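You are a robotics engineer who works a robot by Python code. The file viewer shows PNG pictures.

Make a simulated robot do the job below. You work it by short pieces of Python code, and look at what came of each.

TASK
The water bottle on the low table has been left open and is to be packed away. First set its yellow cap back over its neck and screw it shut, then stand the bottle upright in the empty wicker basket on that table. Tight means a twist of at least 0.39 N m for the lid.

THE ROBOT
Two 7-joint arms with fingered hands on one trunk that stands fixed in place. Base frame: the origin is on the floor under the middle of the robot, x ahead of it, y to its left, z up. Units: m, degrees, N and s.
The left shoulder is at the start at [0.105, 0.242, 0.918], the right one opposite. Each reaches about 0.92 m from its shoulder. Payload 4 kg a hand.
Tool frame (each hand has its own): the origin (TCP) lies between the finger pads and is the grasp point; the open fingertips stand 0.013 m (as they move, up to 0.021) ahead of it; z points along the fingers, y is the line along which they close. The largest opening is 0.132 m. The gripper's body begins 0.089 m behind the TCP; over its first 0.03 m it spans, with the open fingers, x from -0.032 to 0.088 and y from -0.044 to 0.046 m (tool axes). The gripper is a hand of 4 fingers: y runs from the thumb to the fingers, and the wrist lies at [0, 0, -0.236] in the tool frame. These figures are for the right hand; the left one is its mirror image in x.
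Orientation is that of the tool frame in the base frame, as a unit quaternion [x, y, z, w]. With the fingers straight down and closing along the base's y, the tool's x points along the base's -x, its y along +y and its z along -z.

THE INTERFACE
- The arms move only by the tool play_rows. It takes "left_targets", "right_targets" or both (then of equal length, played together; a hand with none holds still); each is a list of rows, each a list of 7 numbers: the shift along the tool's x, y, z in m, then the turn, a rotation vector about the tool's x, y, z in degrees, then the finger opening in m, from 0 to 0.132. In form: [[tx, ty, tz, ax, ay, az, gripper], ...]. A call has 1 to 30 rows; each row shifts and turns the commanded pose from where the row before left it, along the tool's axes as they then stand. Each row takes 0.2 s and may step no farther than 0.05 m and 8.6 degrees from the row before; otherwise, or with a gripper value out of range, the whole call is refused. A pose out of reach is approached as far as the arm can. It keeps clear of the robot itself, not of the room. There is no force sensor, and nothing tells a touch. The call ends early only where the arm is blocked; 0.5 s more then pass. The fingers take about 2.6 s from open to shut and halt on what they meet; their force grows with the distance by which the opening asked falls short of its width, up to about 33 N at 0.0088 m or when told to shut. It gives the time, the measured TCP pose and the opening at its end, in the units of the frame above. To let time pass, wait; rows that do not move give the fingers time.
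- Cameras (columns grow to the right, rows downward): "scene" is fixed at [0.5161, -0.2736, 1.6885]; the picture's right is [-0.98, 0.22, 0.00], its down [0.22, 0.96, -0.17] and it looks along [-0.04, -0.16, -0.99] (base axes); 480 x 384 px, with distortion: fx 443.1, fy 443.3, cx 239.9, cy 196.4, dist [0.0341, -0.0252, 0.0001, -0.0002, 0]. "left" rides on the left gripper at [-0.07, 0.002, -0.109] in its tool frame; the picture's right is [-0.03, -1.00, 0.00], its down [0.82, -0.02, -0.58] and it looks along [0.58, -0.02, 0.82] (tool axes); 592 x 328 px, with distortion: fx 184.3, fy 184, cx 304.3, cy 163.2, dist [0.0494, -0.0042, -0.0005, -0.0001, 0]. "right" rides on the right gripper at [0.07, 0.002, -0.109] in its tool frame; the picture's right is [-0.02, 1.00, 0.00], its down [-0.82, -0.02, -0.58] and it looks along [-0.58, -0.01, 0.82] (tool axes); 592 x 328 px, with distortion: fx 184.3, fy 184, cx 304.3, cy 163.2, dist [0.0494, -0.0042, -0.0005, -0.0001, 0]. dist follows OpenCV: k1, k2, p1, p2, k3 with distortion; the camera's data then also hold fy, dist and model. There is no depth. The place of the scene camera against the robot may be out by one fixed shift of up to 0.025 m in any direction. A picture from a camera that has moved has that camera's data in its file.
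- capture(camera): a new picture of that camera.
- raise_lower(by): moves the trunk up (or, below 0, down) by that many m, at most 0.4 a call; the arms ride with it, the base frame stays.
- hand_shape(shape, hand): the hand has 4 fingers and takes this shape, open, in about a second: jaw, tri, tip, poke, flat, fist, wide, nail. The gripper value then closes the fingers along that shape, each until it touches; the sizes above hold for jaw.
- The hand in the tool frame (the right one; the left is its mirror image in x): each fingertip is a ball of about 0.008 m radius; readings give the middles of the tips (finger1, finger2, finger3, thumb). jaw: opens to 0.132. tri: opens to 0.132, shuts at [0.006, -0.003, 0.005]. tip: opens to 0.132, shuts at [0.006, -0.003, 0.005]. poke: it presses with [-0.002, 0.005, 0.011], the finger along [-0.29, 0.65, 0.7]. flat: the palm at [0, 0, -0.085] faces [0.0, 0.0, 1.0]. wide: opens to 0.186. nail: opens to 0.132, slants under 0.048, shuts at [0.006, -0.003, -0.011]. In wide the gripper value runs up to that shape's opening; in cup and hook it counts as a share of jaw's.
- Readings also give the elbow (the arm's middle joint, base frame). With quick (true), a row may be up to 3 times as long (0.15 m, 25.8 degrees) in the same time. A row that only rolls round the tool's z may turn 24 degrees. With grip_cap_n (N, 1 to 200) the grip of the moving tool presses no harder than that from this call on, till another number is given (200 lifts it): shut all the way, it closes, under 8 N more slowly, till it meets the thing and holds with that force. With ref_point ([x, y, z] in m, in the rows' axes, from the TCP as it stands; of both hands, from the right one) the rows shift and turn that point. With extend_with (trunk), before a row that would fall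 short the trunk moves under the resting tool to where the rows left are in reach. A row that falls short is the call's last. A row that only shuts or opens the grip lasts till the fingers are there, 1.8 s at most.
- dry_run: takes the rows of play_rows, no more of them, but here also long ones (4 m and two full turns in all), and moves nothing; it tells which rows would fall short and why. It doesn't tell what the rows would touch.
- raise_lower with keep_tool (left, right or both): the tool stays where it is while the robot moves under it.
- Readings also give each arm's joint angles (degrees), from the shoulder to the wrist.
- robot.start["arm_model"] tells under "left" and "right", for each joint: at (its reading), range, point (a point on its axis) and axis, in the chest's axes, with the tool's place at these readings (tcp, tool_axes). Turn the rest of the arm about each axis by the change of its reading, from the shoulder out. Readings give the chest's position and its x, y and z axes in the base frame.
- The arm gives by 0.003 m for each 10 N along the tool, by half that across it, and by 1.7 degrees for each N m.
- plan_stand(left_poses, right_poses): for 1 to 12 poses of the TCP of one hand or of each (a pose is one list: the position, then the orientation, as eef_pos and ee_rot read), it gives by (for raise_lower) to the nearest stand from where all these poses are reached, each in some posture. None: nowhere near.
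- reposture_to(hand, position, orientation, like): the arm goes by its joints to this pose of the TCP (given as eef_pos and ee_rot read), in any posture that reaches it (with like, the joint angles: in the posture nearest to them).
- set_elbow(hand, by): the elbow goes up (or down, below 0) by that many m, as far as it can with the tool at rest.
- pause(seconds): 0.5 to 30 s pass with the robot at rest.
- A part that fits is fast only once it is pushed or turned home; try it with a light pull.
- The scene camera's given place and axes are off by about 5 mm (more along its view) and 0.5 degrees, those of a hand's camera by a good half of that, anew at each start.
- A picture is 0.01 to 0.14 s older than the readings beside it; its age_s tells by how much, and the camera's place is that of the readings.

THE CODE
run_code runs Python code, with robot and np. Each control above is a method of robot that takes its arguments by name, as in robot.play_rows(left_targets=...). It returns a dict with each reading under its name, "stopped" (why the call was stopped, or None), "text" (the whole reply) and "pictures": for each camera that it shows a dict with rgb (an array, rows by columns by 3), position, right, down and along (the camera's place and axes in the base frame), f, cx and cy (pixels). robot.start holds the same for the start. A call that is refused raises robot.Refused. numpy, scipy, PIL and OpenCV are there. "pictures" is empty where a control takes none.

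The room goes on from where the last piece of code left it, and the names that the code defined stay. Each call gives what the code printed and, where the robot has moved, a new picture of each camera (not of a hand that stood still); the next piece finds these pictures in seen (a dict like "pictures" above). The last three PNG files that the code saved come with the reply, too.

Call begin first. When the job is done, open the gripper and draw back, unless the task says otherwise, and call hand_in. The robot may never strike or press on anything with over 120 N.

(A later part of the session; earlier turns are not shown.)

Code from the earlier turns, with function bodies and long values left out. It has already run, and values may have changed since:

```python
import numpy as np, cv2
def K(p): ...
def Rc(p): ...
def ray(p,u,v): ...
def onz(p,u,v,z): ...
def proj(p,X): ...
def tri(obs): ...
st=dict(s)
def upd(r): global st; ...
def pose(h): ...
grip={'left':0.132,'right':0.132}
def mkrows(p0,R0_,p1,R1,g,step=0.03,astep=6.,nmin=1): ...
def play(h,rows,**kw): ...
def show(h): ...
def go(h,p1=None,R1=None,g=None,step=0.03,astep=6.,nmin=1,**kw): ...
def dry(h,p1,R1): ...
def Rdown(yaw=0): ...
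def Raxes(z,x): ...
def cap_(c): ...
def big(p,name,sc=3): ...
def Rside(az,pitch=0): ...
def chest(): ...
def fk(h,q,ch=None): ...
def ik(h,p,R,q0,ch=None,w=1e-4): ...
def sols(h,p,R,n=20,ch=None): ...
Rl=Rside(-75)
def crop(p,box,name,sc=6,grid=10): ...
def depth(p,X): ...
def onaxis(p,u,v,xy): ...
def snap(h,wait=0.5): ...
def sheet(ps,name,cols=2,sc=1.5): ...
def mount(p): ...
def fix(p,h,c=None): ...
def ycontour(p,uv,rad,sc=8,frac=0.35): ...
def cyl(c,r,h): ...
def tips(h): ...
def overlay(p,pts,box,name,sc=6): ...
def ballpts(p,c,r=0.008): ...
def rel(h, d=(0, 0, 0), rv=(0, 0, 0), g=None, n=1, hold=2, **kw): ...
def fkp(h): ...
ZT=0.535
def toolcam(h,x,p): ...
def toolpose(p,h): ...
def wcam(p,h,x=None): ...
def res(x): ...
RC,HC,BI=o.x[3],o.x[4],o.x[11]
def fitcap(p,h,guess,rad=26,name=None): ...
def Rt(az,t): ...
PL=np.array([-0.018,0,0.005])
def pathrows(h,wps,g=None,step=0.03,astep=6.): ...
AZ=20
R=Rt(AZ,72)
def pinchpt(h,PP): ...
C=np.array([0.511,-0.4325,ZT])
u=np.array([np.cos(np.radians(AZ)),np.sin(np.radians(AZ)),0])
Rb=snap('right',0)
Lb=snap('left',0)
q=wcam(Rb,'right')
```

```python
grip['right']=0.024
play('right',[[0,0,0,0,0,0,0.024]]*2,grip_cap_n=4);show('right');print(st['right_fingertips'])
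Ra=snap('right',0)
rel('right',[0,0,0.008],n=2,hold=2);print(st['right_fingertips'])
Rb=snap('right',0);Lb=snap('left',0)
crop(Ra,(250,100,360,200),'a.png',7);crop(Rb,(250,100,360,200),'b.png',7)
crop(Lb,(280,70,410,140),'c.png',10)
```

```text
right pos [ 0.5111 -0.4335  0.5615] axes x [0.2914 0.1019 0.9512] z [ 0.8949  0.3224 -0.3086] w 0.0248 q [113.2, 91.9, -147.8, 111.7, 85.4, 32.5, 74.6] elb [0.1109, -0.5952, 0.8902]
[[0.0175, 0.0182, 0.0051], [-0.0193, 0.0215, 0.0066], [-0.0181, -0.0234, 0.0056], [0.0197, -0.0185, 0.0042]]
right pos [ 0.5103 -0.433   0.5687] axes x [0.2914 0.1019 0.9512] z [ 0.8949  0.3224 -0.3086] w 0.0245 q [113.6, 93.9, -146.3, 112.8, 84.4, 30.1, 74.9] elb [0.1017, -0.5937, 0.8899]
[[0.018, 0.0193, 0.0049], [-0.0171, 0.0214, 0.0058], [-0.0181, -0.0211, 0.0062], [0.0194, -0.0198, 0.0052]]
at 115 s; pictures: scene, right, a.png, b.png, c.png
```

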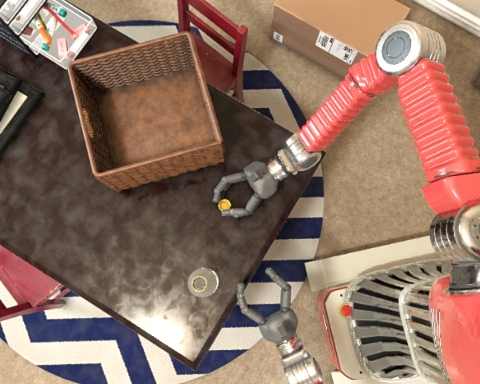

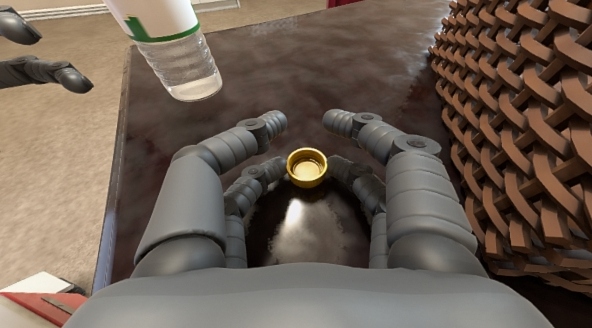

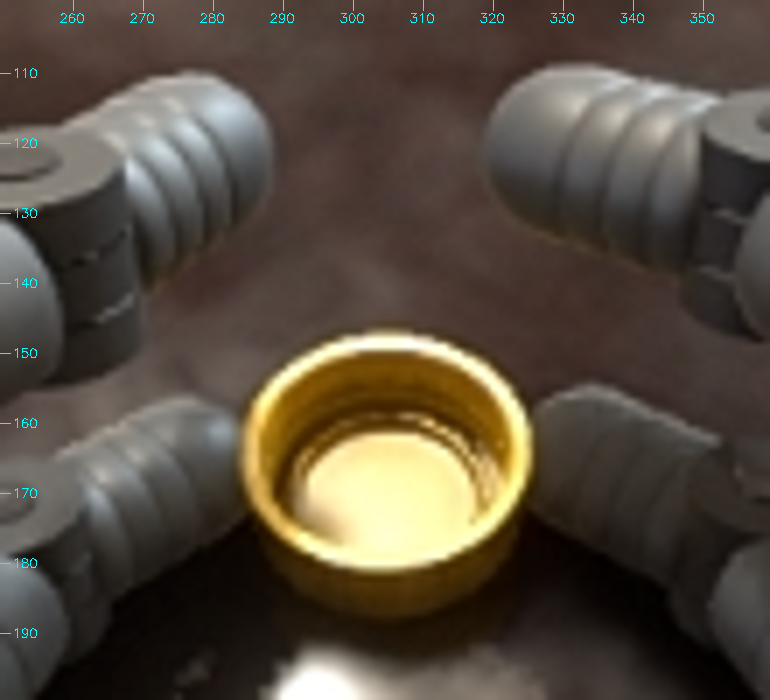

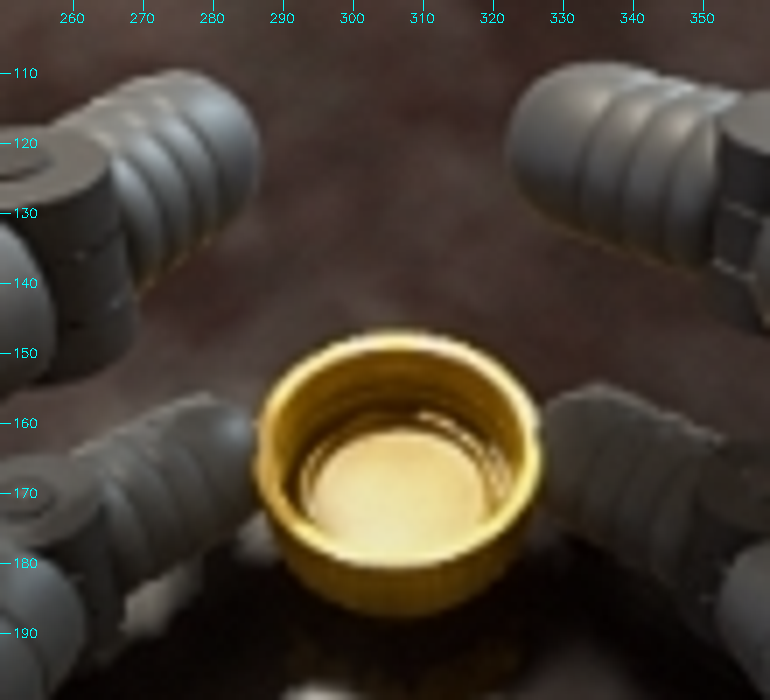

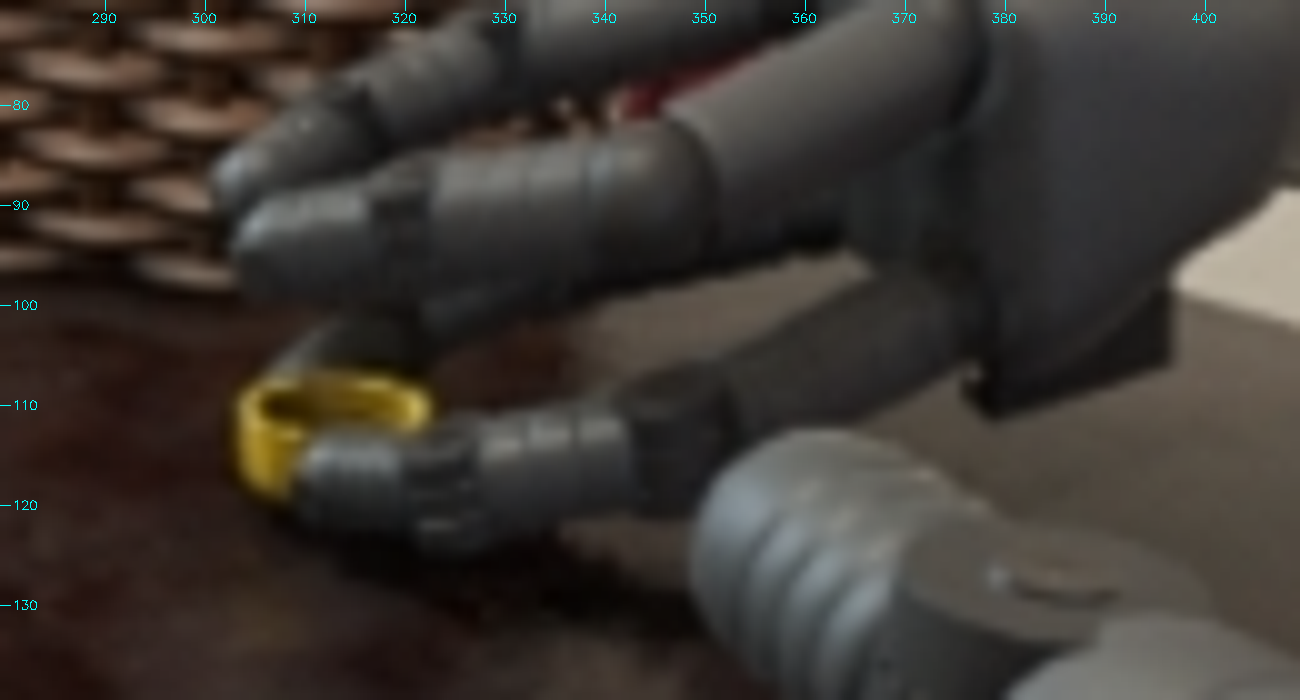

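```python
def swing(h,PP,seq,step=0.03,astep=5.1,hold=2,**kw):
    wps=[(np.array(c)-R.apply(PP),R) for c,R in seq]
    rows=pathrows(h,wps,step=step,astep=astep)+[[0,0,0,0,0,0,grip[h]]]*hold
    r=play(h,rows,**kw);show(h);print('pinch',pinchpt(h,PP),st[h+'_fingertips'],len(rows));return r
p0=pinchpt('right',PL);p0[2]=ZT+0.028
seq=[(p0,Rt(20,72))]+[(p0,Rt(20,t)) for t in np.arange(67,29,-5)]
swing('right',PL,seq,hold=0)
Ra=snap('right',0);crop(Ra,(250,100,360,200),'a.png',6)
```

```text
right pos [ 0.522  -0.4301  0.5779] axes x [0.7984 0.291  0.5272] z [ 0.4958  0.1792 -0.8498] w 0.0245 q [-17.0, 127.0, -14.5, 118.7, 165.0, 6.8, 33.5] elb [0.2531, -0.5316, 1.0643]
pinch [ 0.5101 -0.4344  0.5642] [[0.018, 0.0193, 0.0049], [-0.0183, 0.0204, 0.0054], [-0.0176, -0.0213, 0.0045], [0.0194, -0.0198, 0.0052]] 9
at 119 s; pictures: scene, right, a.png
```

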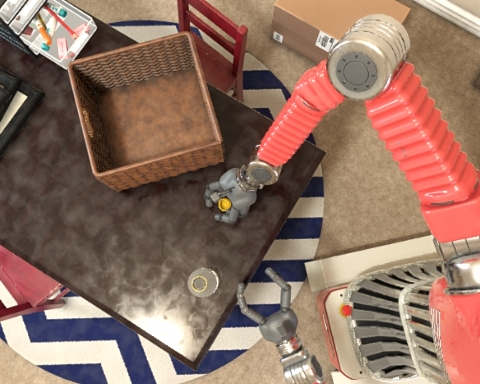

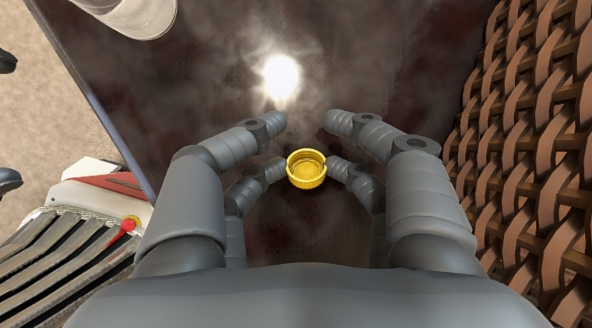

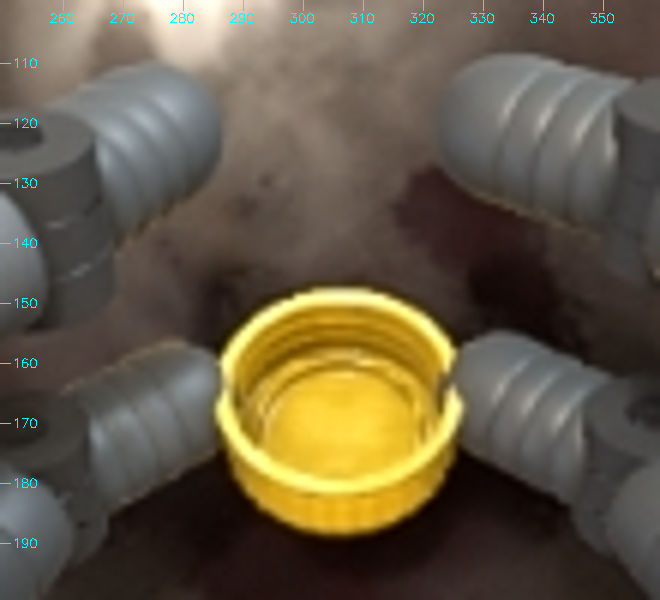

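```python
p1=pinchpt('right',PL)
def seq2(az,tend=-12):
    ts=np.linspace(32,tend,7)[1:];azs=np.linspace(20,az,7)[1:];zs=[0.026,0.024,0.022,0.020,0.018,0.0168]
    return [(np.r_[p1[:2],ZT+z],Rt(a,t)) for a,t,z in zip(azs,ts,zs)]
for az in(20,10):
    rows=pathrows('right',[(np.array(c)-R.apply(PL),R) for c,R in seq2(az)],step=0.03,astep=8.5)
    print(len(rows),robot.dry_run(right_targets=rows)['text'])
q=np.array(st['right_joint angles'])
for c,R in seq2(20):
    q,e=ik('right',c-R.apply(PL),R,q);print(q.round(0),round(e,4))
```

```text
6 every row is in reach
right fingertips at the last pose, as now bent (base frame): [[0.55, -0.439, 0.544], [0.518, -0.453, 0.551], [0.503, -0.414, 0.552], [0.538, -0.402, 0.544]]
6 every row is in reach
right fingertips at the last pose, as now bent (base frame): [[0.549, -0.446, 0.544], [0.514, -0.454, 0.551], [0.507, -0.413, 0.552], [0.543, -0.407, 0.544]]
[-22. 136. -13. 116. 164.   2.  42.] 0.0
[-25. 143. -12. 113. 163.  -4.  50.] 0.0
[-28. 144.  -7. 109. 137. -14.  78.] 0.0
[-31. 147.  -4. 104. 139. -23.  79.] 0.0
[-35. 147.   1.  98. 136. -34.  82.] 0.0
[-39. 147.   6.  92. 134. -45.  84.] 0.0
at 119 s; pictures: scene
```

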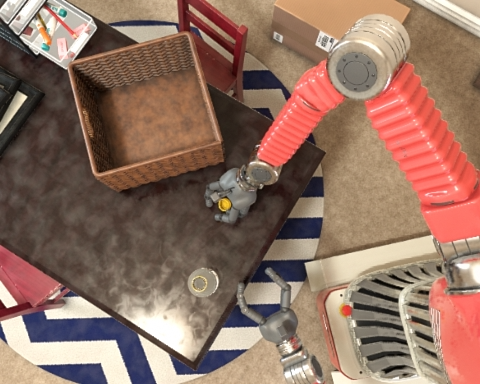

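```python
sq=seq2(15,-14);sq[-1][0][2]=ZT+0.0178
swing('right',PL,sq,astep=8.5,hold=1)
Ra=snap('right',0);Lb=snap('left',0);crop(Ra,(250,100,360,200),'a.png',7);crop(Lb,(270,70,370,140),'b.png',12)
```

```text
right pos [ 0.5286 -0.4294  0.5534] axes x [ 0.9359  0.2582 -0.2398] z [-0.2323 -0.0594 -0.9708] w 0.0242 q [-39.9, 147.2, 6.7, 90.2, 137.1, -48.3, 86.0] elb [0.3789, -0.4324, 1.0435]
pinch [ 0.5106 -0.4343  0.5529] [[0.018, 0.0193, 0.0049], [-0.0183, 0.0204, 0.0054], [-0.0176, -0.0193, 0.0055], [0.0194, -0.0198, 0.0052]] 7
at 121 s; pictures: scene, right, a.png, b.png
```

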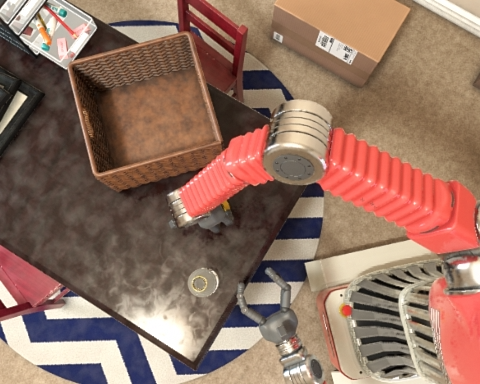

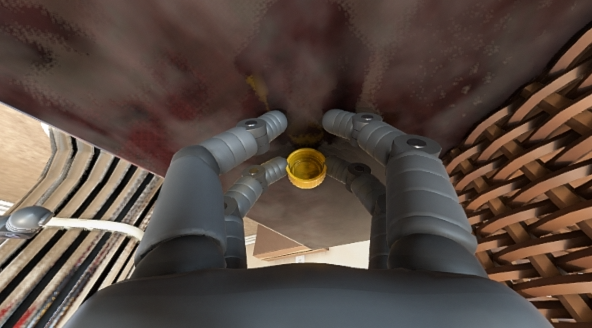

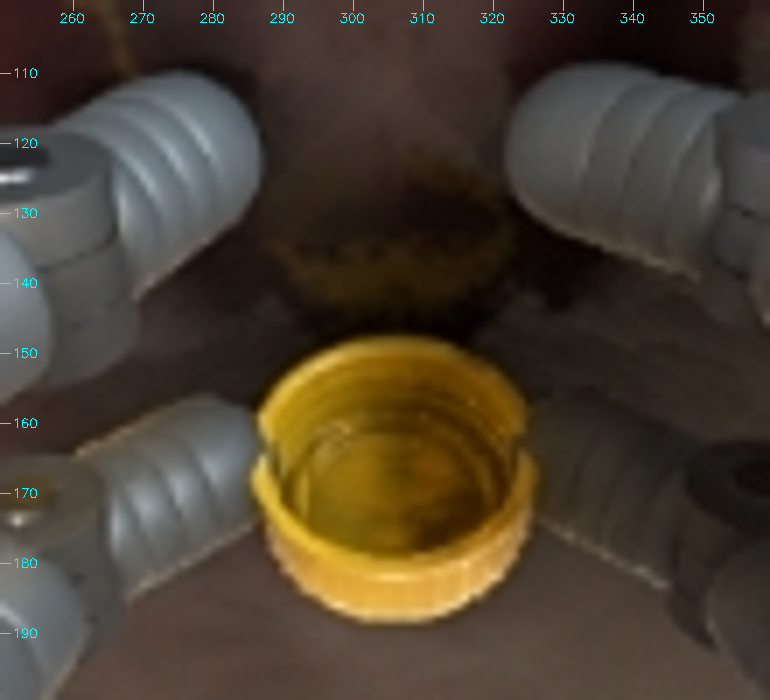

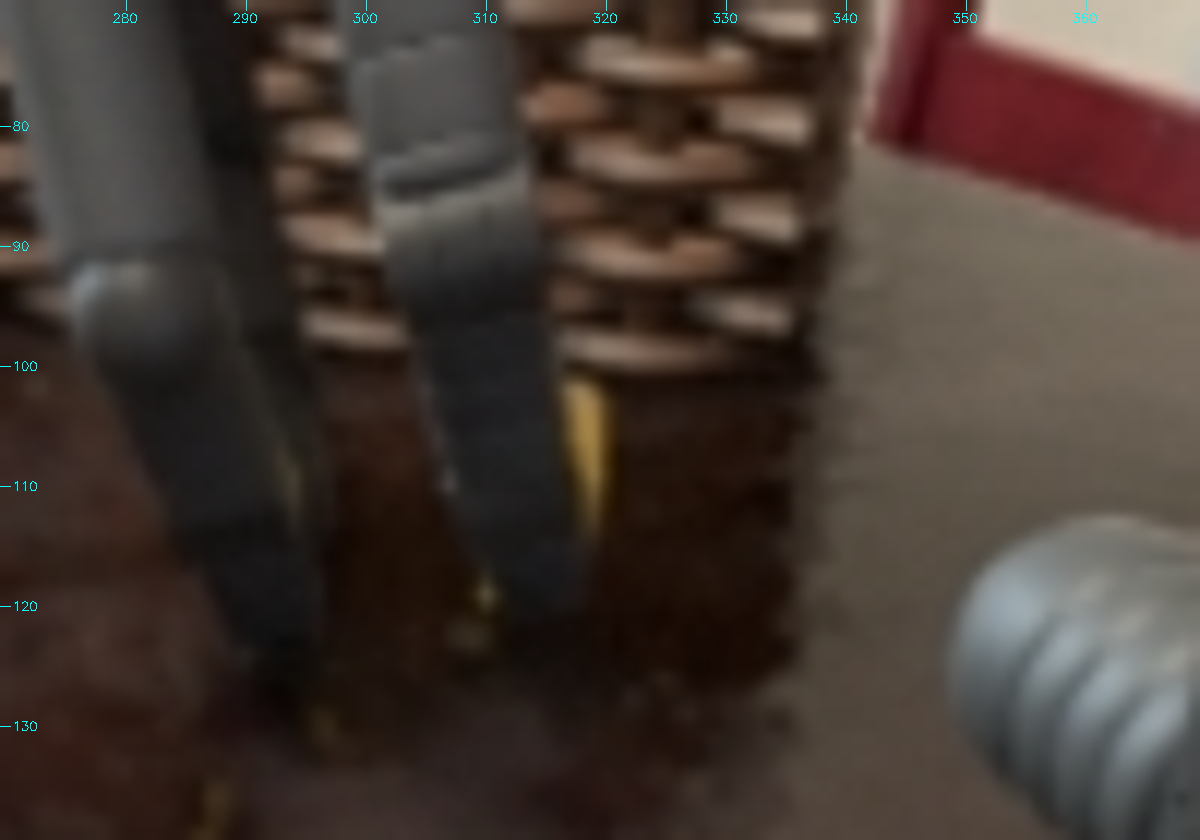

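```python
rel('right',[0,0,-0.001],hold=1)
for g in(0.028,0.032,0.038):
    grip['right']=g;play('right',[[0,0,0,0,0,0,g]])
Ra=snap('right',0.5);Lb=snap('left',0);show('right');crop(Ra,(250,100,360,200),'a.png',7);crop(Lb,(270,70,370,140),'b.png',12)
```

```text
right pos [ 0.5286 -0.4292  0.553 ] axes x [ 0.9363  0.2581 -0.2381] z [-0.2301 -0.0612 -0.9712] w 0.0243 q [-39.9, 146.1, 7.8, 90.4, 135.2, -48.9, 87.2] elb [0.3746, -0.4388, 1.0352]
right pos [ 0.5294 -0.4289  0.5534] axes x [ 0.9359  0.2577 -0.2403] z [-0.2318 -0.0634 -0.9707] w 0.0381 q [-39.9, 146.3, 7.8, 90.5, 135.2, -48.9, 87.3] elb [0.377, -0.4355, 1.0412]
at 125 s; pictures: scene, right, a.png, b.png
```

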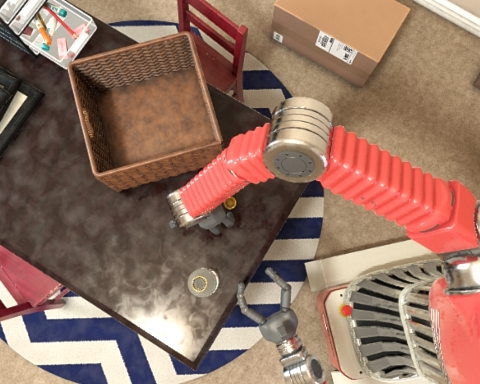

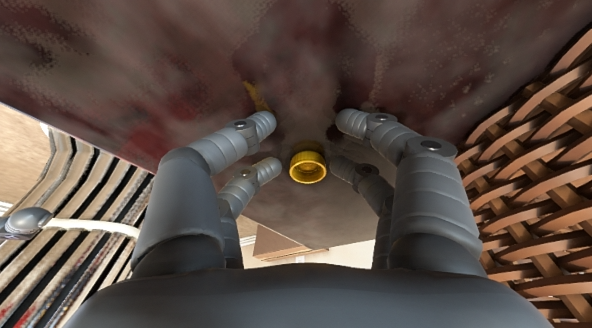

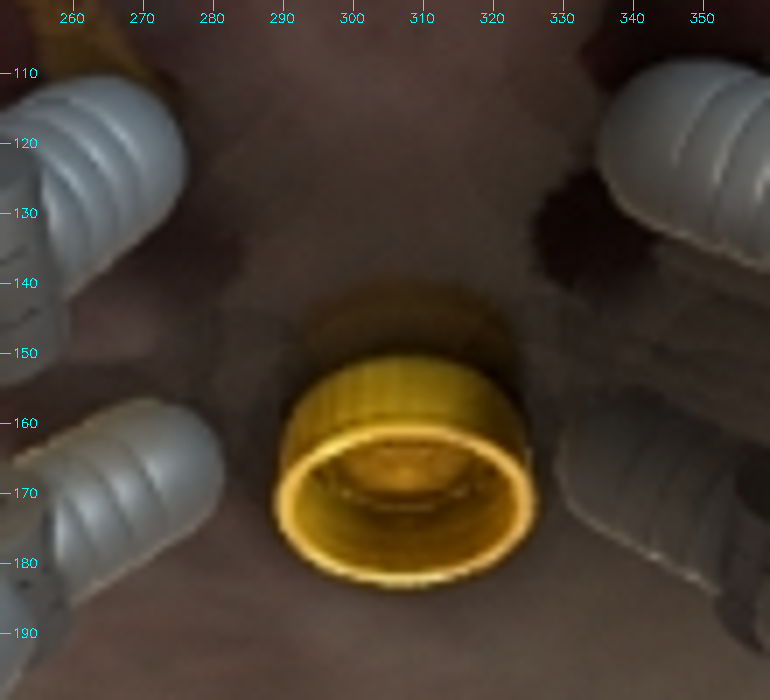

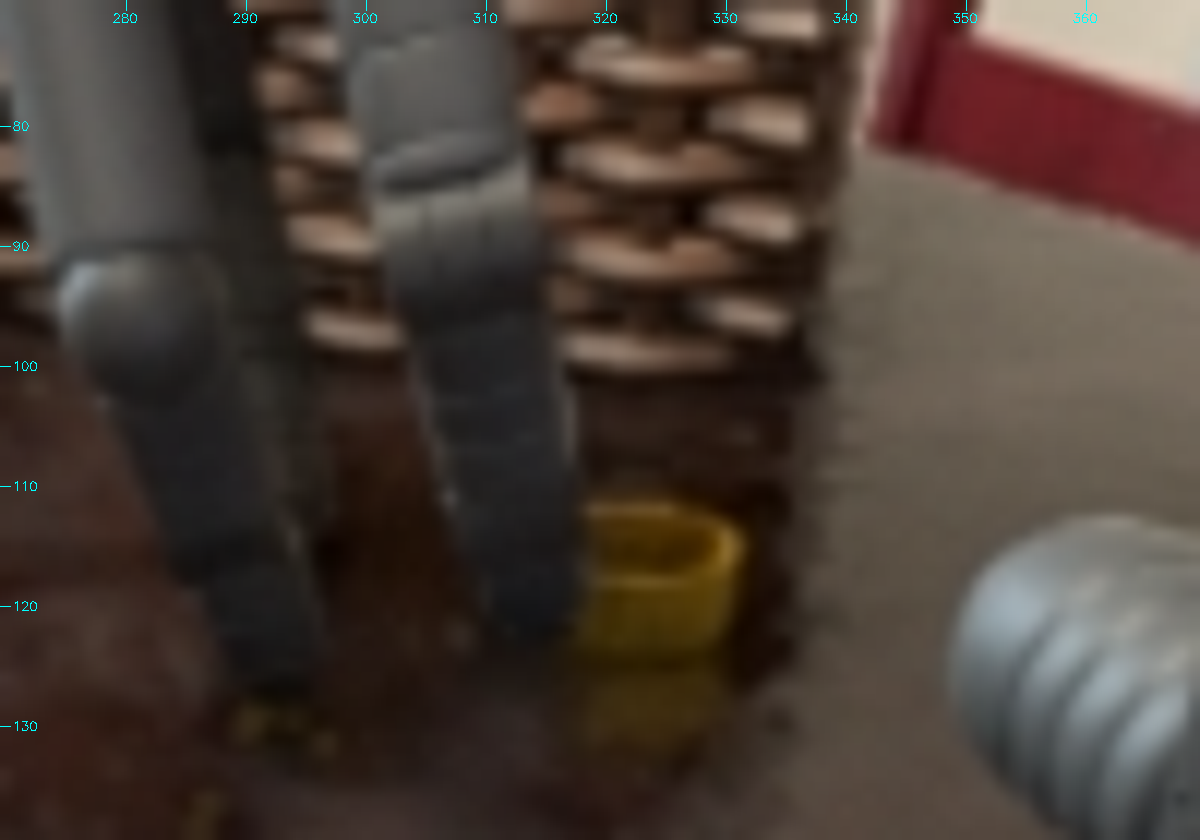

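```python
rel('right',[0,0,0.04],g=0.044,n=3,hold=0)
c0=np.array([0.497,-0.438,ZT])
p0=c0+[0,0,0.06]
swing('right',PL,[(p0,Rt(20,0))])
Ra=snap('right');cc=fitcap(Ra,'right',c0+[0,0,0.01],34);print(cc)
for t in(20,40,60,78):
    t0=st['clock'];swing('right',PL,[(p0,Rt(20,t))],hold=0);print(t,st['clock']-t0)
Ra=snap('right');Lb=snap('left',0);print(fitcap(Ra,'right',c0+[0,0,0.01],34))
big(Lb,'a.png')
```

```text
right pos [ 0.5292 -0.4292  0.5918] axes x [ 0.9354  0.2579 -0.2419] z [-0.2339 -0.0617 -0.9703] w 0.0438 q [-36.4, 138.4, 16.1, 92.2, 125.0, -58.8, 93.1] elb [0.3457, -0.4719, 1.044]
right pos [ 0.5137 -0.4322  0.6   ] axes x [0.9388 0.3445 0.    ] z [ 0.  0. -1.] w 0.0438 q [-24.7, 126.7, 11.5, 106.9, 109.2, -47.9, 97.7] elb [0.2818, -0.5208, 1.0494]
pinch [ 0.4968 -0.4384  0.595 ] [[0.0182, 0.0298, 0.0056], [-0.0187, 0.0303, 0.0048], [-0.0185, -0.0295, 0.0057], [0.0176, -0.0305, 0.0054]] 5
(array([ 0.4934, -0.4399,  0.5456]), np.float64(0.9427105573780952), np.float64(0.4003107124275118))
right pos [ 0.5116 -0.4315  0.6067] axes x [0.8843 0.3184 0.3414] z [ 0.3224  0.1122 -0.9399] w 0.0438 q [-6.9, 113.9, -4.0, 118.3, 88.5, -32.8, 106.9] elb [0.1951, -0.5655, 1.0268]
pinch [ 0.4973 -0.4367  0.5959] [[0.0182, 0.0298, 0.0056], [-0.0187, 0.0303, 0.0048], [-0.0185, -0.0295, 0.0057], [0.0176, -0.0305, 0.0054]] 4
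20 1.299999999999983
right pos [ 0.507  -0.4343  0.6101] axes x [0.719  0.263  0.6433] z [ 0.604   0.2216 -0.7656] w 0.0438 q [22.0, 106.0, -37.9, 123.7, 57.3, -13.7, 123.7] elb [0.1287, -0.5876, 0.9949]
pinch [ 0.4971 -0.4379  0.5947] [[0.0182, 0.0298, 0.0056], [-0.0187, 0.0303, 0.0048], [-0.0185, -0.0295, 0.0057], [0.0176, -0.0305, 0.0054]] 4
40 1.3000000000000114
right pos [ 0.5028 -0.4372  0.6132] axes x [0.4735 0.169  0.8644] z [ 0.8126  0.2949 -0.5028] w 0.0438 q [107.9, 104.9, -123.4, 122.9, -0.8, -3.0, 162.0] elb [0.0393, -0.5924, 0.9029]
pinch [ 0.4983 -0.4388  0.5951] [[0.0182, 0.0298, 0.0056], [-0.0187, 0.0303, 0.0048], [-0.0185, -0.0295, 0.0057], [0.0176, -0.0305, 0.0054]] 4
60 1.5999999999999943
right pos [ 0.4941 -0.4387  0.6151] axes x [0.1926 0.0739 0.9785] z [ 0.9198  0.3338 -0.2062] w 0.0438 q [107.1, 101.0, -137.0, 116.5, 74.5, 31.7, 81.2] elb [0.0591, -0.5954, 0.8988]
pinch [ 0.4952 -0.4384  0.5965] [[0.0182, 0.0298, 0.0056], [-0.0187, 0.0303, 0.0048], [-0.0185, -0.0295, 0.0057], [0.0176, -0.0305, 0.0054]] 4
78 3.8000000000000114
(array([ 0.4964, -0.4399,  0.5456]), np.float64(-0.3279906622078237), np.float64(0.9358204670074315))
at 138 s; pictures: scene, right, a.png
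```

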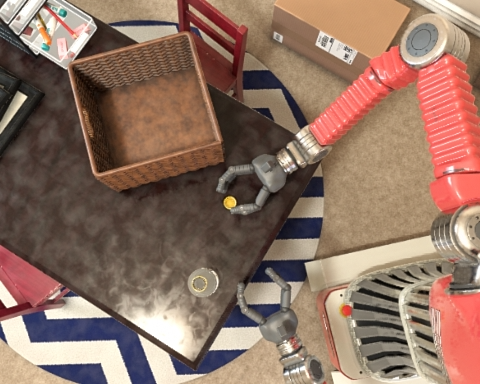

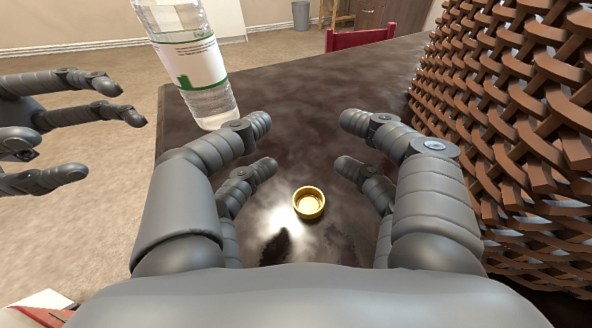

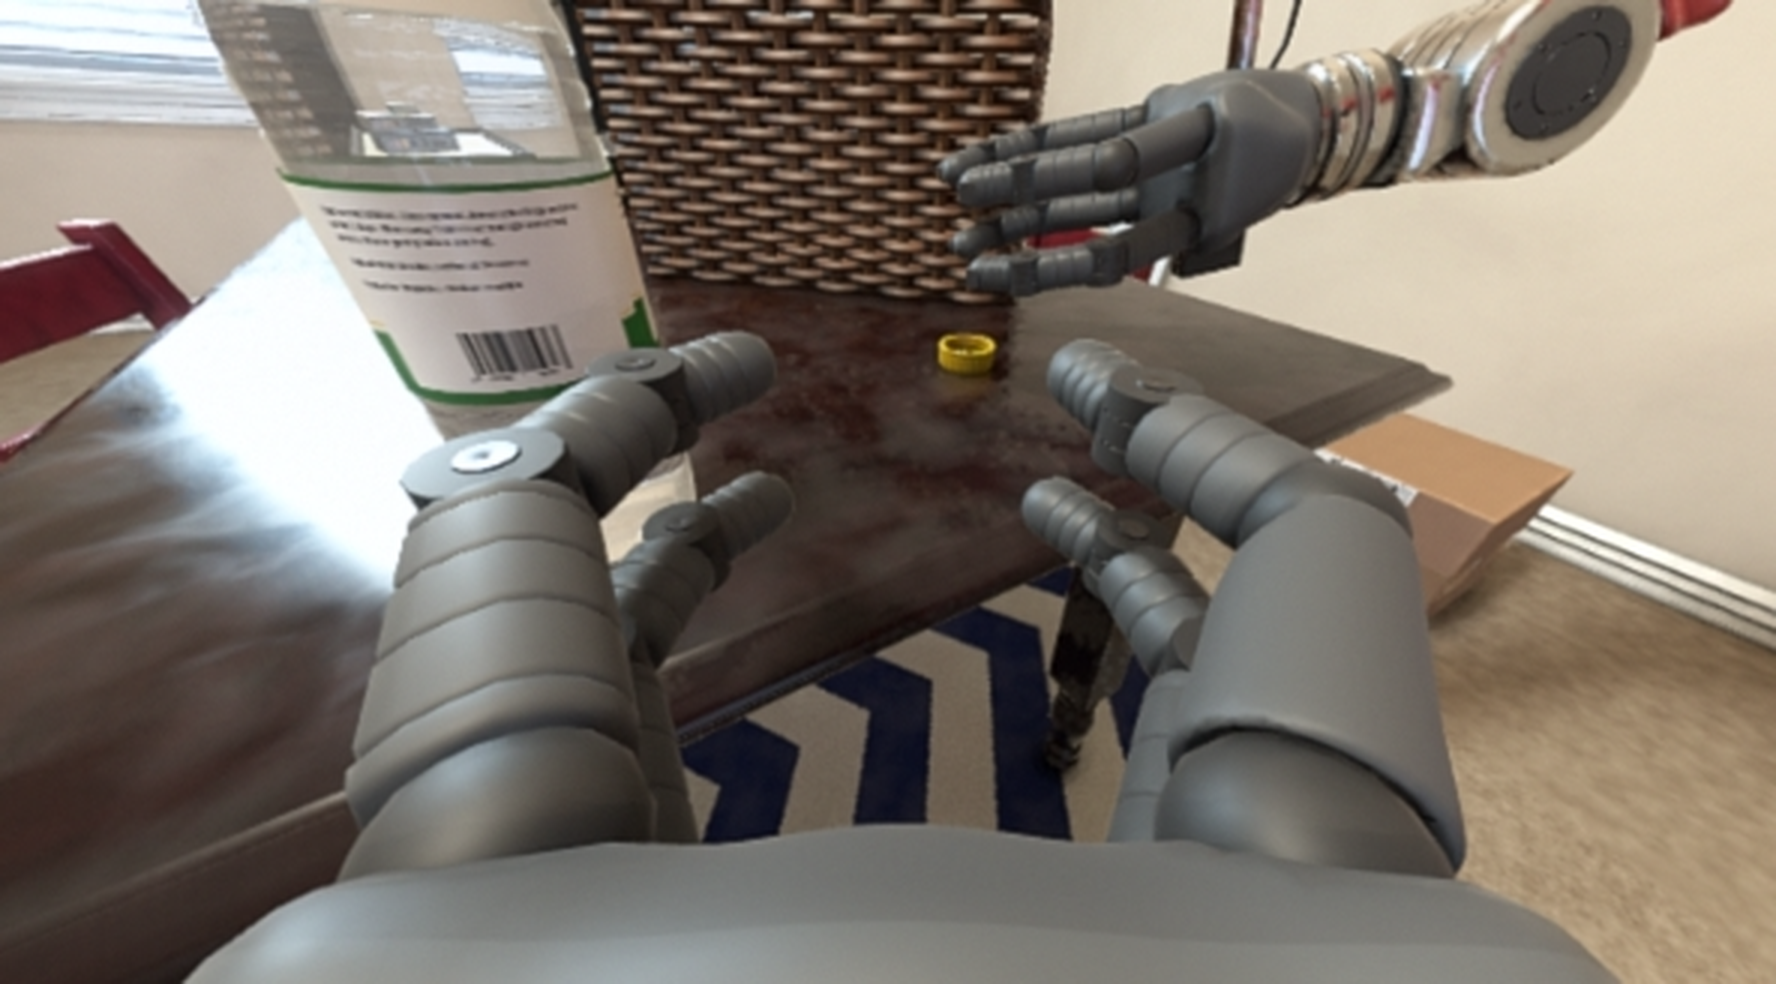

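```python
C=np.array([0.4955,-0.440,ZT])
rel('right',C+[0,0,0.014]-pinchpt('right',PL),g=0.040,n=5,hold=4)
def info():
    P,R=pose('right');print('pinch',pinchpt('right',PL),'fk',fkp('right')[0]+fkp('right')[1].apply(PL),'tilt',np.degrees(np.arcsin(R.apply([1,0,0])[2])).round(2))
info()
rel('right',[0,0,ZT+0.0095-pinchpt('right',PL)[2]],n=2,hold=4);info()
for i in range(3):
    rel('right',[0,0,-0.001],n=1,hold=3);info()
Rb=snap('right',0);Lb=snap('left',0)
q=wcam(Rb,'right')
overlay(q,np.vstack([ballpts(q,c) for c in tips('right')]+[cyl(C+[0,0,0.012],RC,0.012)]),(230,100,380,210),'a.png',8)
crop(Lb,(290,70,420,140),'b.png',12)
```

```text
right pos [ 0.4936 -0.4415  0.5647] axes x [0.1927 0.0736 0.9785] z [ 0.9207  0.3312 -0.2062] w 0.0402 q [100.4, 91.0, -140.8, 109.5, 80.2, 44.3, 78.1] elb [0.1147, -0.5971, 0.891]
pinch [ 0.4947 -0.4412  0.5461] fk [ 0.4954 -0.4409  0.5479] tilt 78.1
right pos [ 0.4938 -0.441   0.5635] axes x [0.1927 0.0736 0.9785] z [ 0.9207  0.3312 -0.2062] w 0.0402 q [100.3, 90.8, -140.9, 109.3, 80.4, 44.5, 78.1] elb [0.1148, -0.5954, 0.8895]
pinch [ 0.4949 -0.4407  0.5449] fk [ 0.4955 -0.4416  0.5466] tilt 78.1
right pos [ 0.4946 -0.4408  0.5626] axes x [0.1929 0.0724 0.9786] z [ 0.9203  0.3327 -0.206 ] w 0.0402 q [100.1, 90.4, -141.0, 109.1, 80.6, 44.9, 78.0] elb [0.1191, -0.597, 0.8871]
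pinch [ 0.4957 -0.4404  0.544 ] fk [ 0.4959 -0.4409  0.5453] tilt 78.11
right pos [ 0.4932 -0.4418  0.562 ] axes x [0.1929 0.0724 0.9786] z [ 0.9203  0.3327 -0.206 ] w 0.0402 q [100.0, 90.3, -141.1, 109.0, 80.7, 45.1, 77.9] elb [0.1205, -0.5978, 0.8873]
pinch [ 0.4943 -0.4414  0.5434] fk [ 0.4954 -0.4413  0.5444] tilt 78.11
right pos [ 0.4942 -0.4398  0.5614] axes x [0.1929 0.0724 0.9786] z [ 0.9203  0.3327 -0.206 ] w 0.0402 q [99.8, 90.0, -141.2, 109.1, 81.1, 45.4, 77.6] elb [0.119, -0.5935, 0.89]
pinch [ 0.4953 -0.4394  0.5428] fk [ 0.495  -0.4394  0.5434] tilt 78.11
at 144 s; pictures: scene, right, a.png, b.png
```

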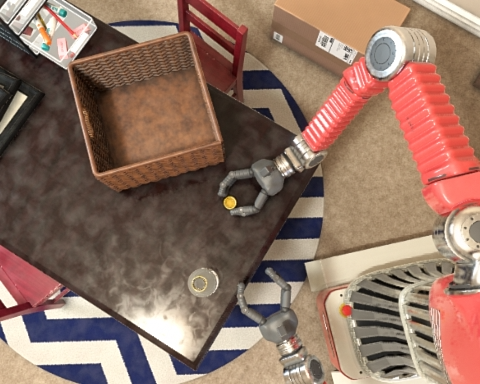

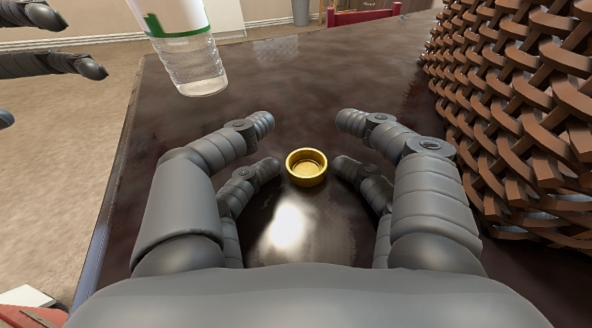

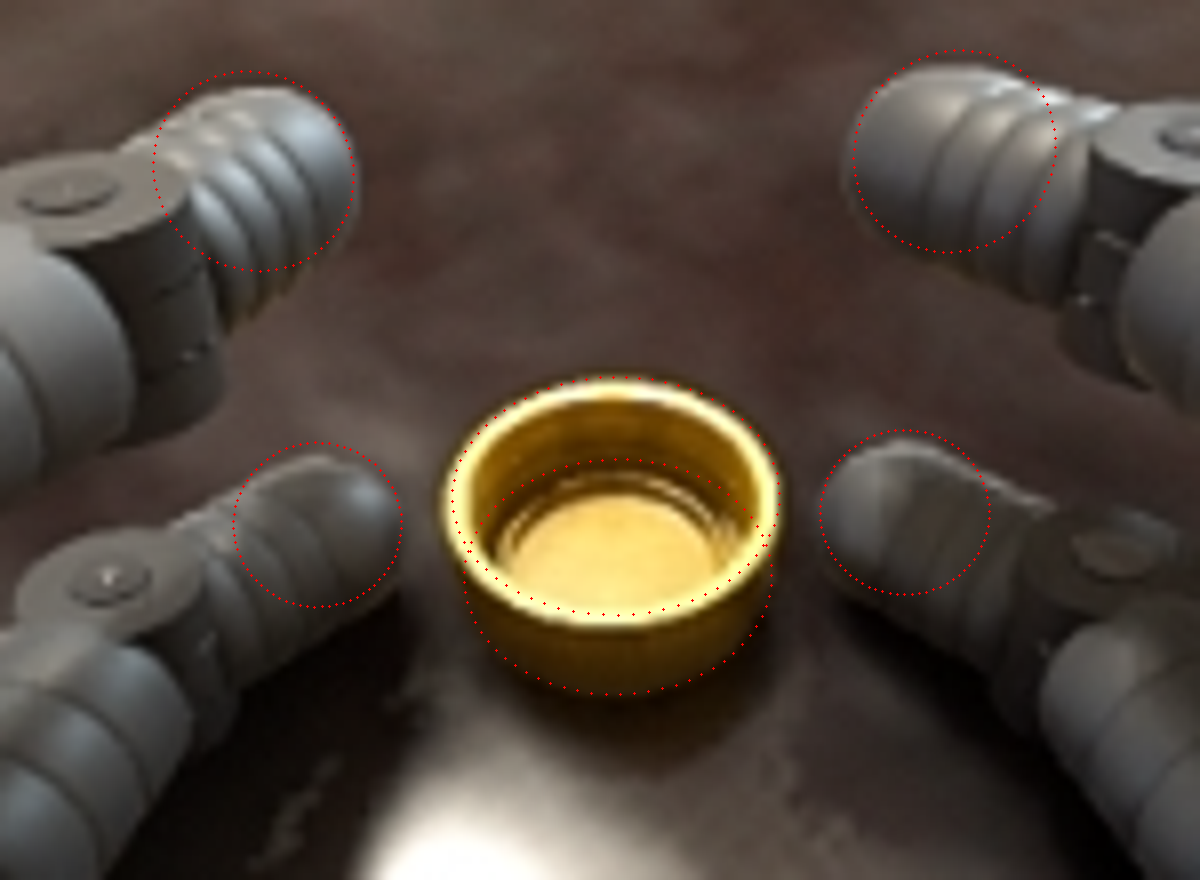

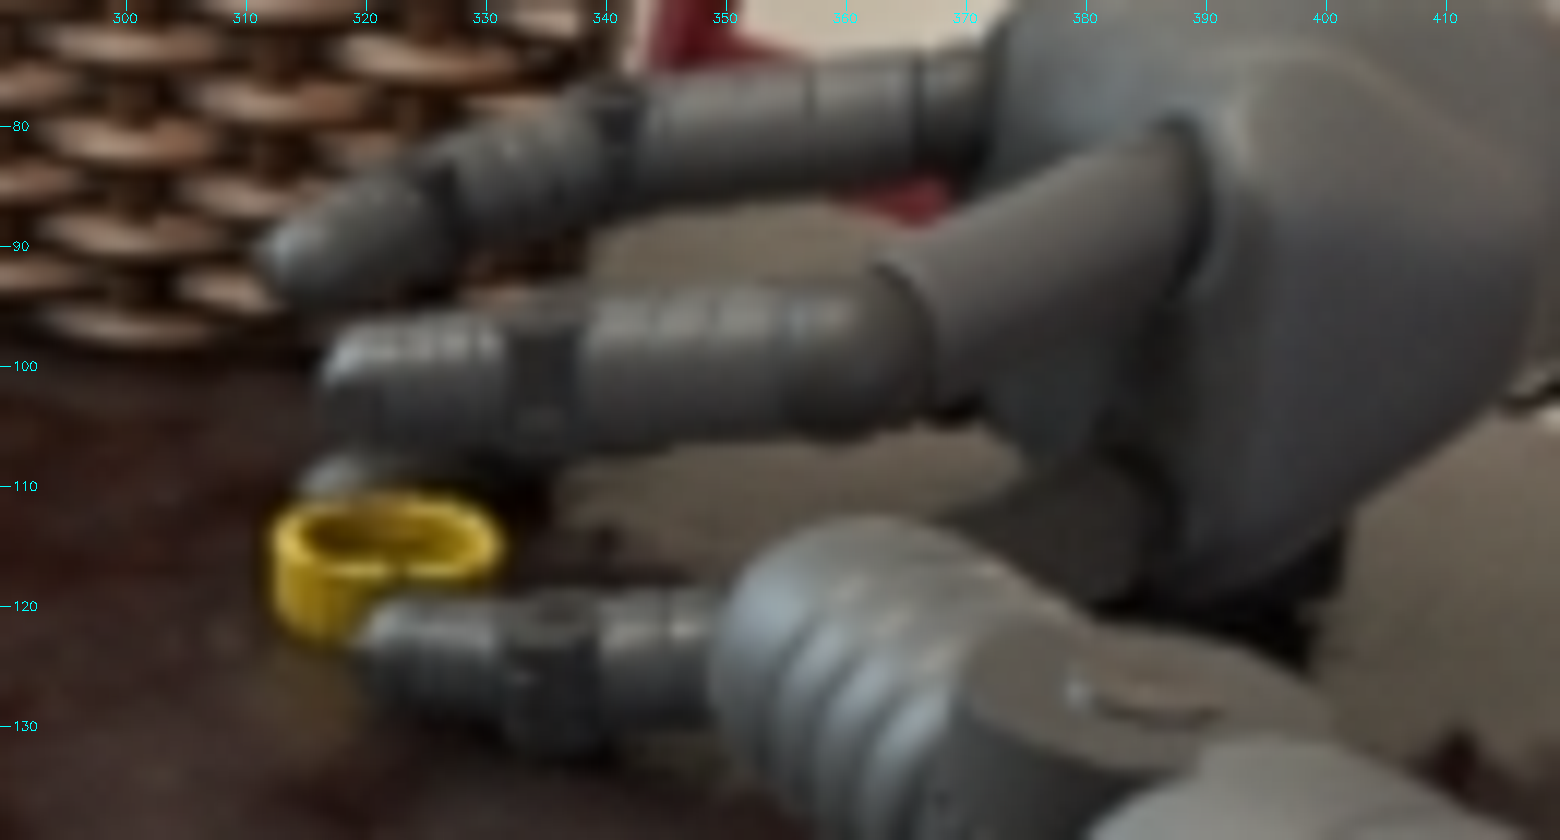

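```python
def capv(p):
    c=ycontour(p,[306,166],30);return c.min(0).round(2),c.max(0).round(2)
print(capv(Rb))
for i in range(3):
    rel('right',[0,0,-0.0008],n=1,hold=3);info();Rb=snap('right',0);print(capv(Rb),st['right_fingertips'])
crop(Rb,(230,100,380,210),'a.png',7)
```

```text
(array([284.69, 146.81]), array([327.06, 180.56]))
right pos [ 0.492  -0.441   0.5589] axes x [0.1927 0.0736 0.9785] z [ 0.9207  0.3312 -0.2062] w 0.0402 q [99.7, 89.9, -141.2, 108.9, 80.9, 45.7, 77.8] elb [0.1198, -0.5966, 0.8896]
pinch [ 0.4931 -0.4407  0.5403] fk [ 0.4953 -0.4398  0.5437] tilt 78.1
(array([284.44, 146.44]), array([326.31, 178.06])) [[0.0184, 0.0289, 0.0045], [-0.0184, 0.0285, 0.0052], [-0.018, -0.0284, 0.0048], [0.0183, -0.0285, 0.0045]]
right pos [ 0.4924 -0.441   0.5585] axes x [0.1927 0.0736 0.9785] z [ 0.9207  0.3312 -0.2062] w 0.0399 q [99.7, 89.8, -141.2, 108.8, 81.0, 45.7, 77.8] elb [0.1204, -0.5974, 0.8903]
pinch [ 0.4935 -0.4407  0.5399] fk [ 0.4957 -0.4401  0.5434] tilt 78.1
(array([284.06, 146.44]), array([326.44, 179.31])) [[0.0184, 0.0289, 0.0045], [-0.0184, 0.0285, 0.0052], [-0.018, -0.0284, 0.0048], [0.0183, -0.0285, 0.0045]]
right pos [ 0.4925 -0.441   0.5584] axes x [0.1917 0.0712 0.9789] z [ 0.919   0.337  -0.2045] w 0.0398 q [99.6, 89.6, -141.3, 108.6, 80.9, 46.0, 78.1] elb [0.1251, -0.5945, 0.8878]
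pinch [ 0.4936 -0.4406  0.5398] fk [ 0.4955 -0.44    0.5429] tilt 78.2
(array([284.06, 146.44]), array([326.56, 179.69])) [[0.0184, 0.0289, 0.0045], [-0.0184, 0.0285, 0.0052], [-0.0175, -0.0278, 0.0065], [0.0183, -0.0285, 0.0045]]
at 147 s; pictures: scene, left, a.png
```

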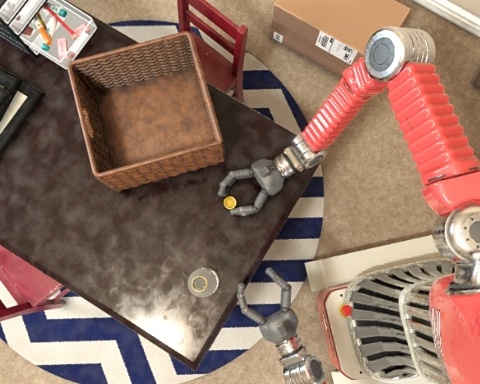

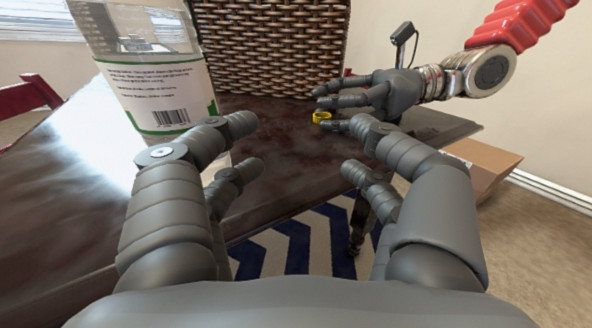

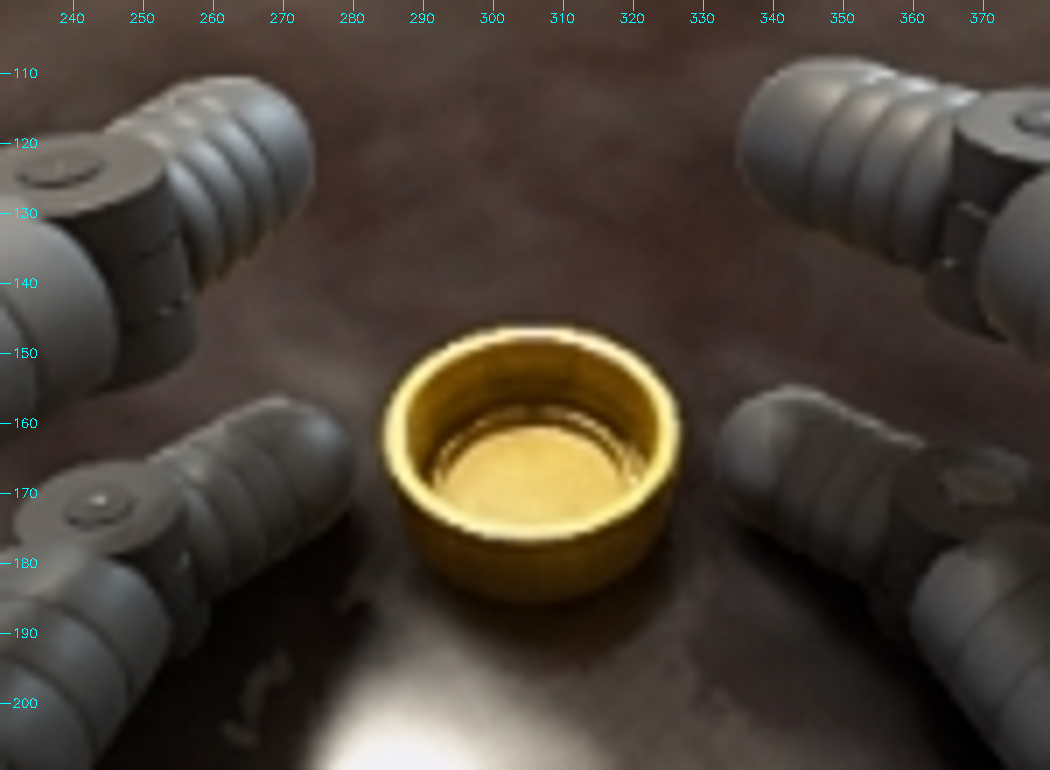

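```python
rel('right',[0,0,0.002],n=1,hold=3);info()
grip['right']=0.027
play('right',[[0,0,0,0,0,0,0.027]]*2,grip_cap_n=4);show('right');print(st['right_fingertips'])
Ra=snap('right',0)
rel('right',[0,0,0.010],n=2,hold=1);print(st['right_fingertips'])
Rb=snap('right',0)
crop(Ra,(260,130,350,200),'a.png',8);crop(Rb,(260,130,350,200),'b.png',8)
```

```text
right pos [ 0.4924 -0.441   0.5591] axes x [0.1945 0.0714 0.9783] z [ 0.9194  0.3343 -0.2072] w 0.0399 q [99.6, 90.0, -141.0, 108.9, 80.8, 45.6, 78.0] elb [0.1202, -0.5968, 0.8866]
pinch [ 0.4935 -0.4406  0.5405] fk [ 0.4953 -0.4403  0.5439] tilt 78.04
right pos [ 0.4924 -0.4409  0.5592] axes x [0.1931 0.0711 0.9786] z [ 0.9198  0.3341 -0.2057] w 0.0271 q [99.6, 90.0, -141.0, 108.9, 80.8, 45.6, 78.0] elb [0.1207, -0.5929, 0.8886]
[[0.0183, 0.0212, 0.0054], [-0.0185, 0.0226, 0.0058], [-0.0178, -0.0219, 0.0062], [0.0187, -0.0218, 0.0053]]
right pos [ 0.4938 -0.4397  0.571 ] axes x [0.1927 0.0726 0.9786] z [ 0.9193  0.3353 -0.2059] w 0.0278 q [100.4, 92.2, -139.5, 110.5, 79.7, 42.9, 78.4] elb [0.1081, -0.5967, 0.8934]
[[0.0183, 0.0212, 0.0054], [-0.0178, 0.0218, 0.005], [-0.0178, -0.0219, 0.0062], [0.0187, -0.0218, 0.0053]]
at 150 s; pictures: scene, right, a.png, b.png
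```

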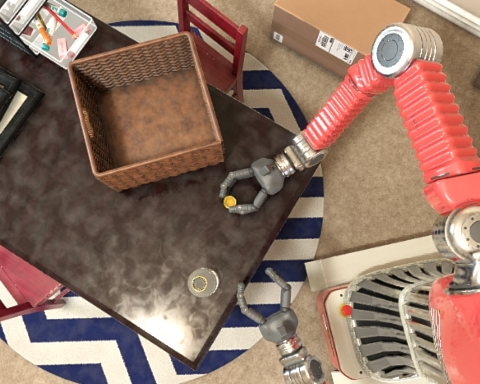

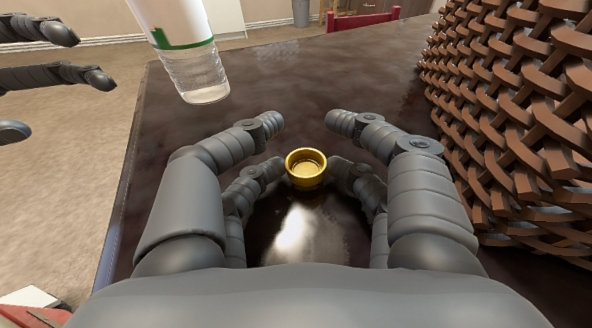

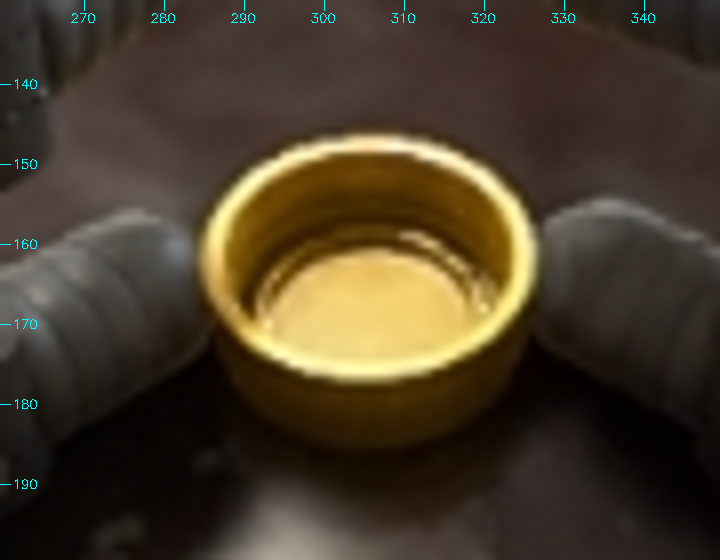

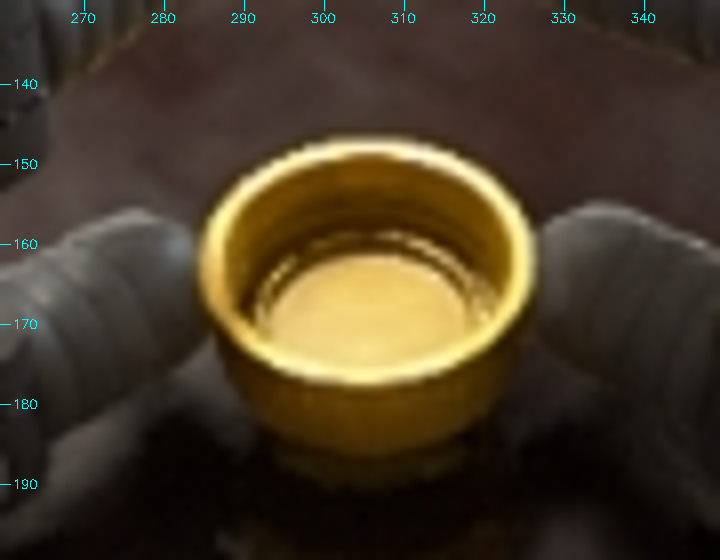

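```python
ZT=0.5335
pa=pinchpt('right',PL);pb=np.array([0.505,-0.432,0])
ts=np.linspace(78,-8,13)[1:]
seq=[(np.r_[(pa+(pb-pa)*(i+1)/12)[:2],ZT+(0.026 if t>10 else 0.021)],Rt(20,t)) for i,t in enumerate(ts)]
t0=st['clock'];swing('right',PL,seq,astep=8.5,hold=1);print(st['clock']-t0);info()
Ra=snap('right',0);Lb=snap('left',0);crop(Ra,(260,130,350,200),'a.png',8);crop(Lb,(280,80,360,140),'b.png',12)
```

```text
right pos [ 0.524  -0.425   0.5576] axes x [ 0.931   0.3383 -0.1374] z [-0.1298 -0.0451 -0.9905] w 0.0275 q [-35.2, 146.6, 3.1, 97.6, 134.3, -39.0, 84.3] elb [0.3655, -0.4369, 1.0623]
pinch [ 0.5066 -0.4313  0.5551] [[0.0183, 0.0212, 0.0054], [-0.0178, 0.0218, 0.005], [-0.0186, -0.0205, 0.0053], [0.0187, -0.0218, 0.0053]] 13
4.900000000000006
pinch [ 0.5066 -0.4313  0.5551] fk [ 0.5073 -0.4317  0.5577] tilt -7.9
at 156 s; pictures: scene, right, left, a.png, b.png
```

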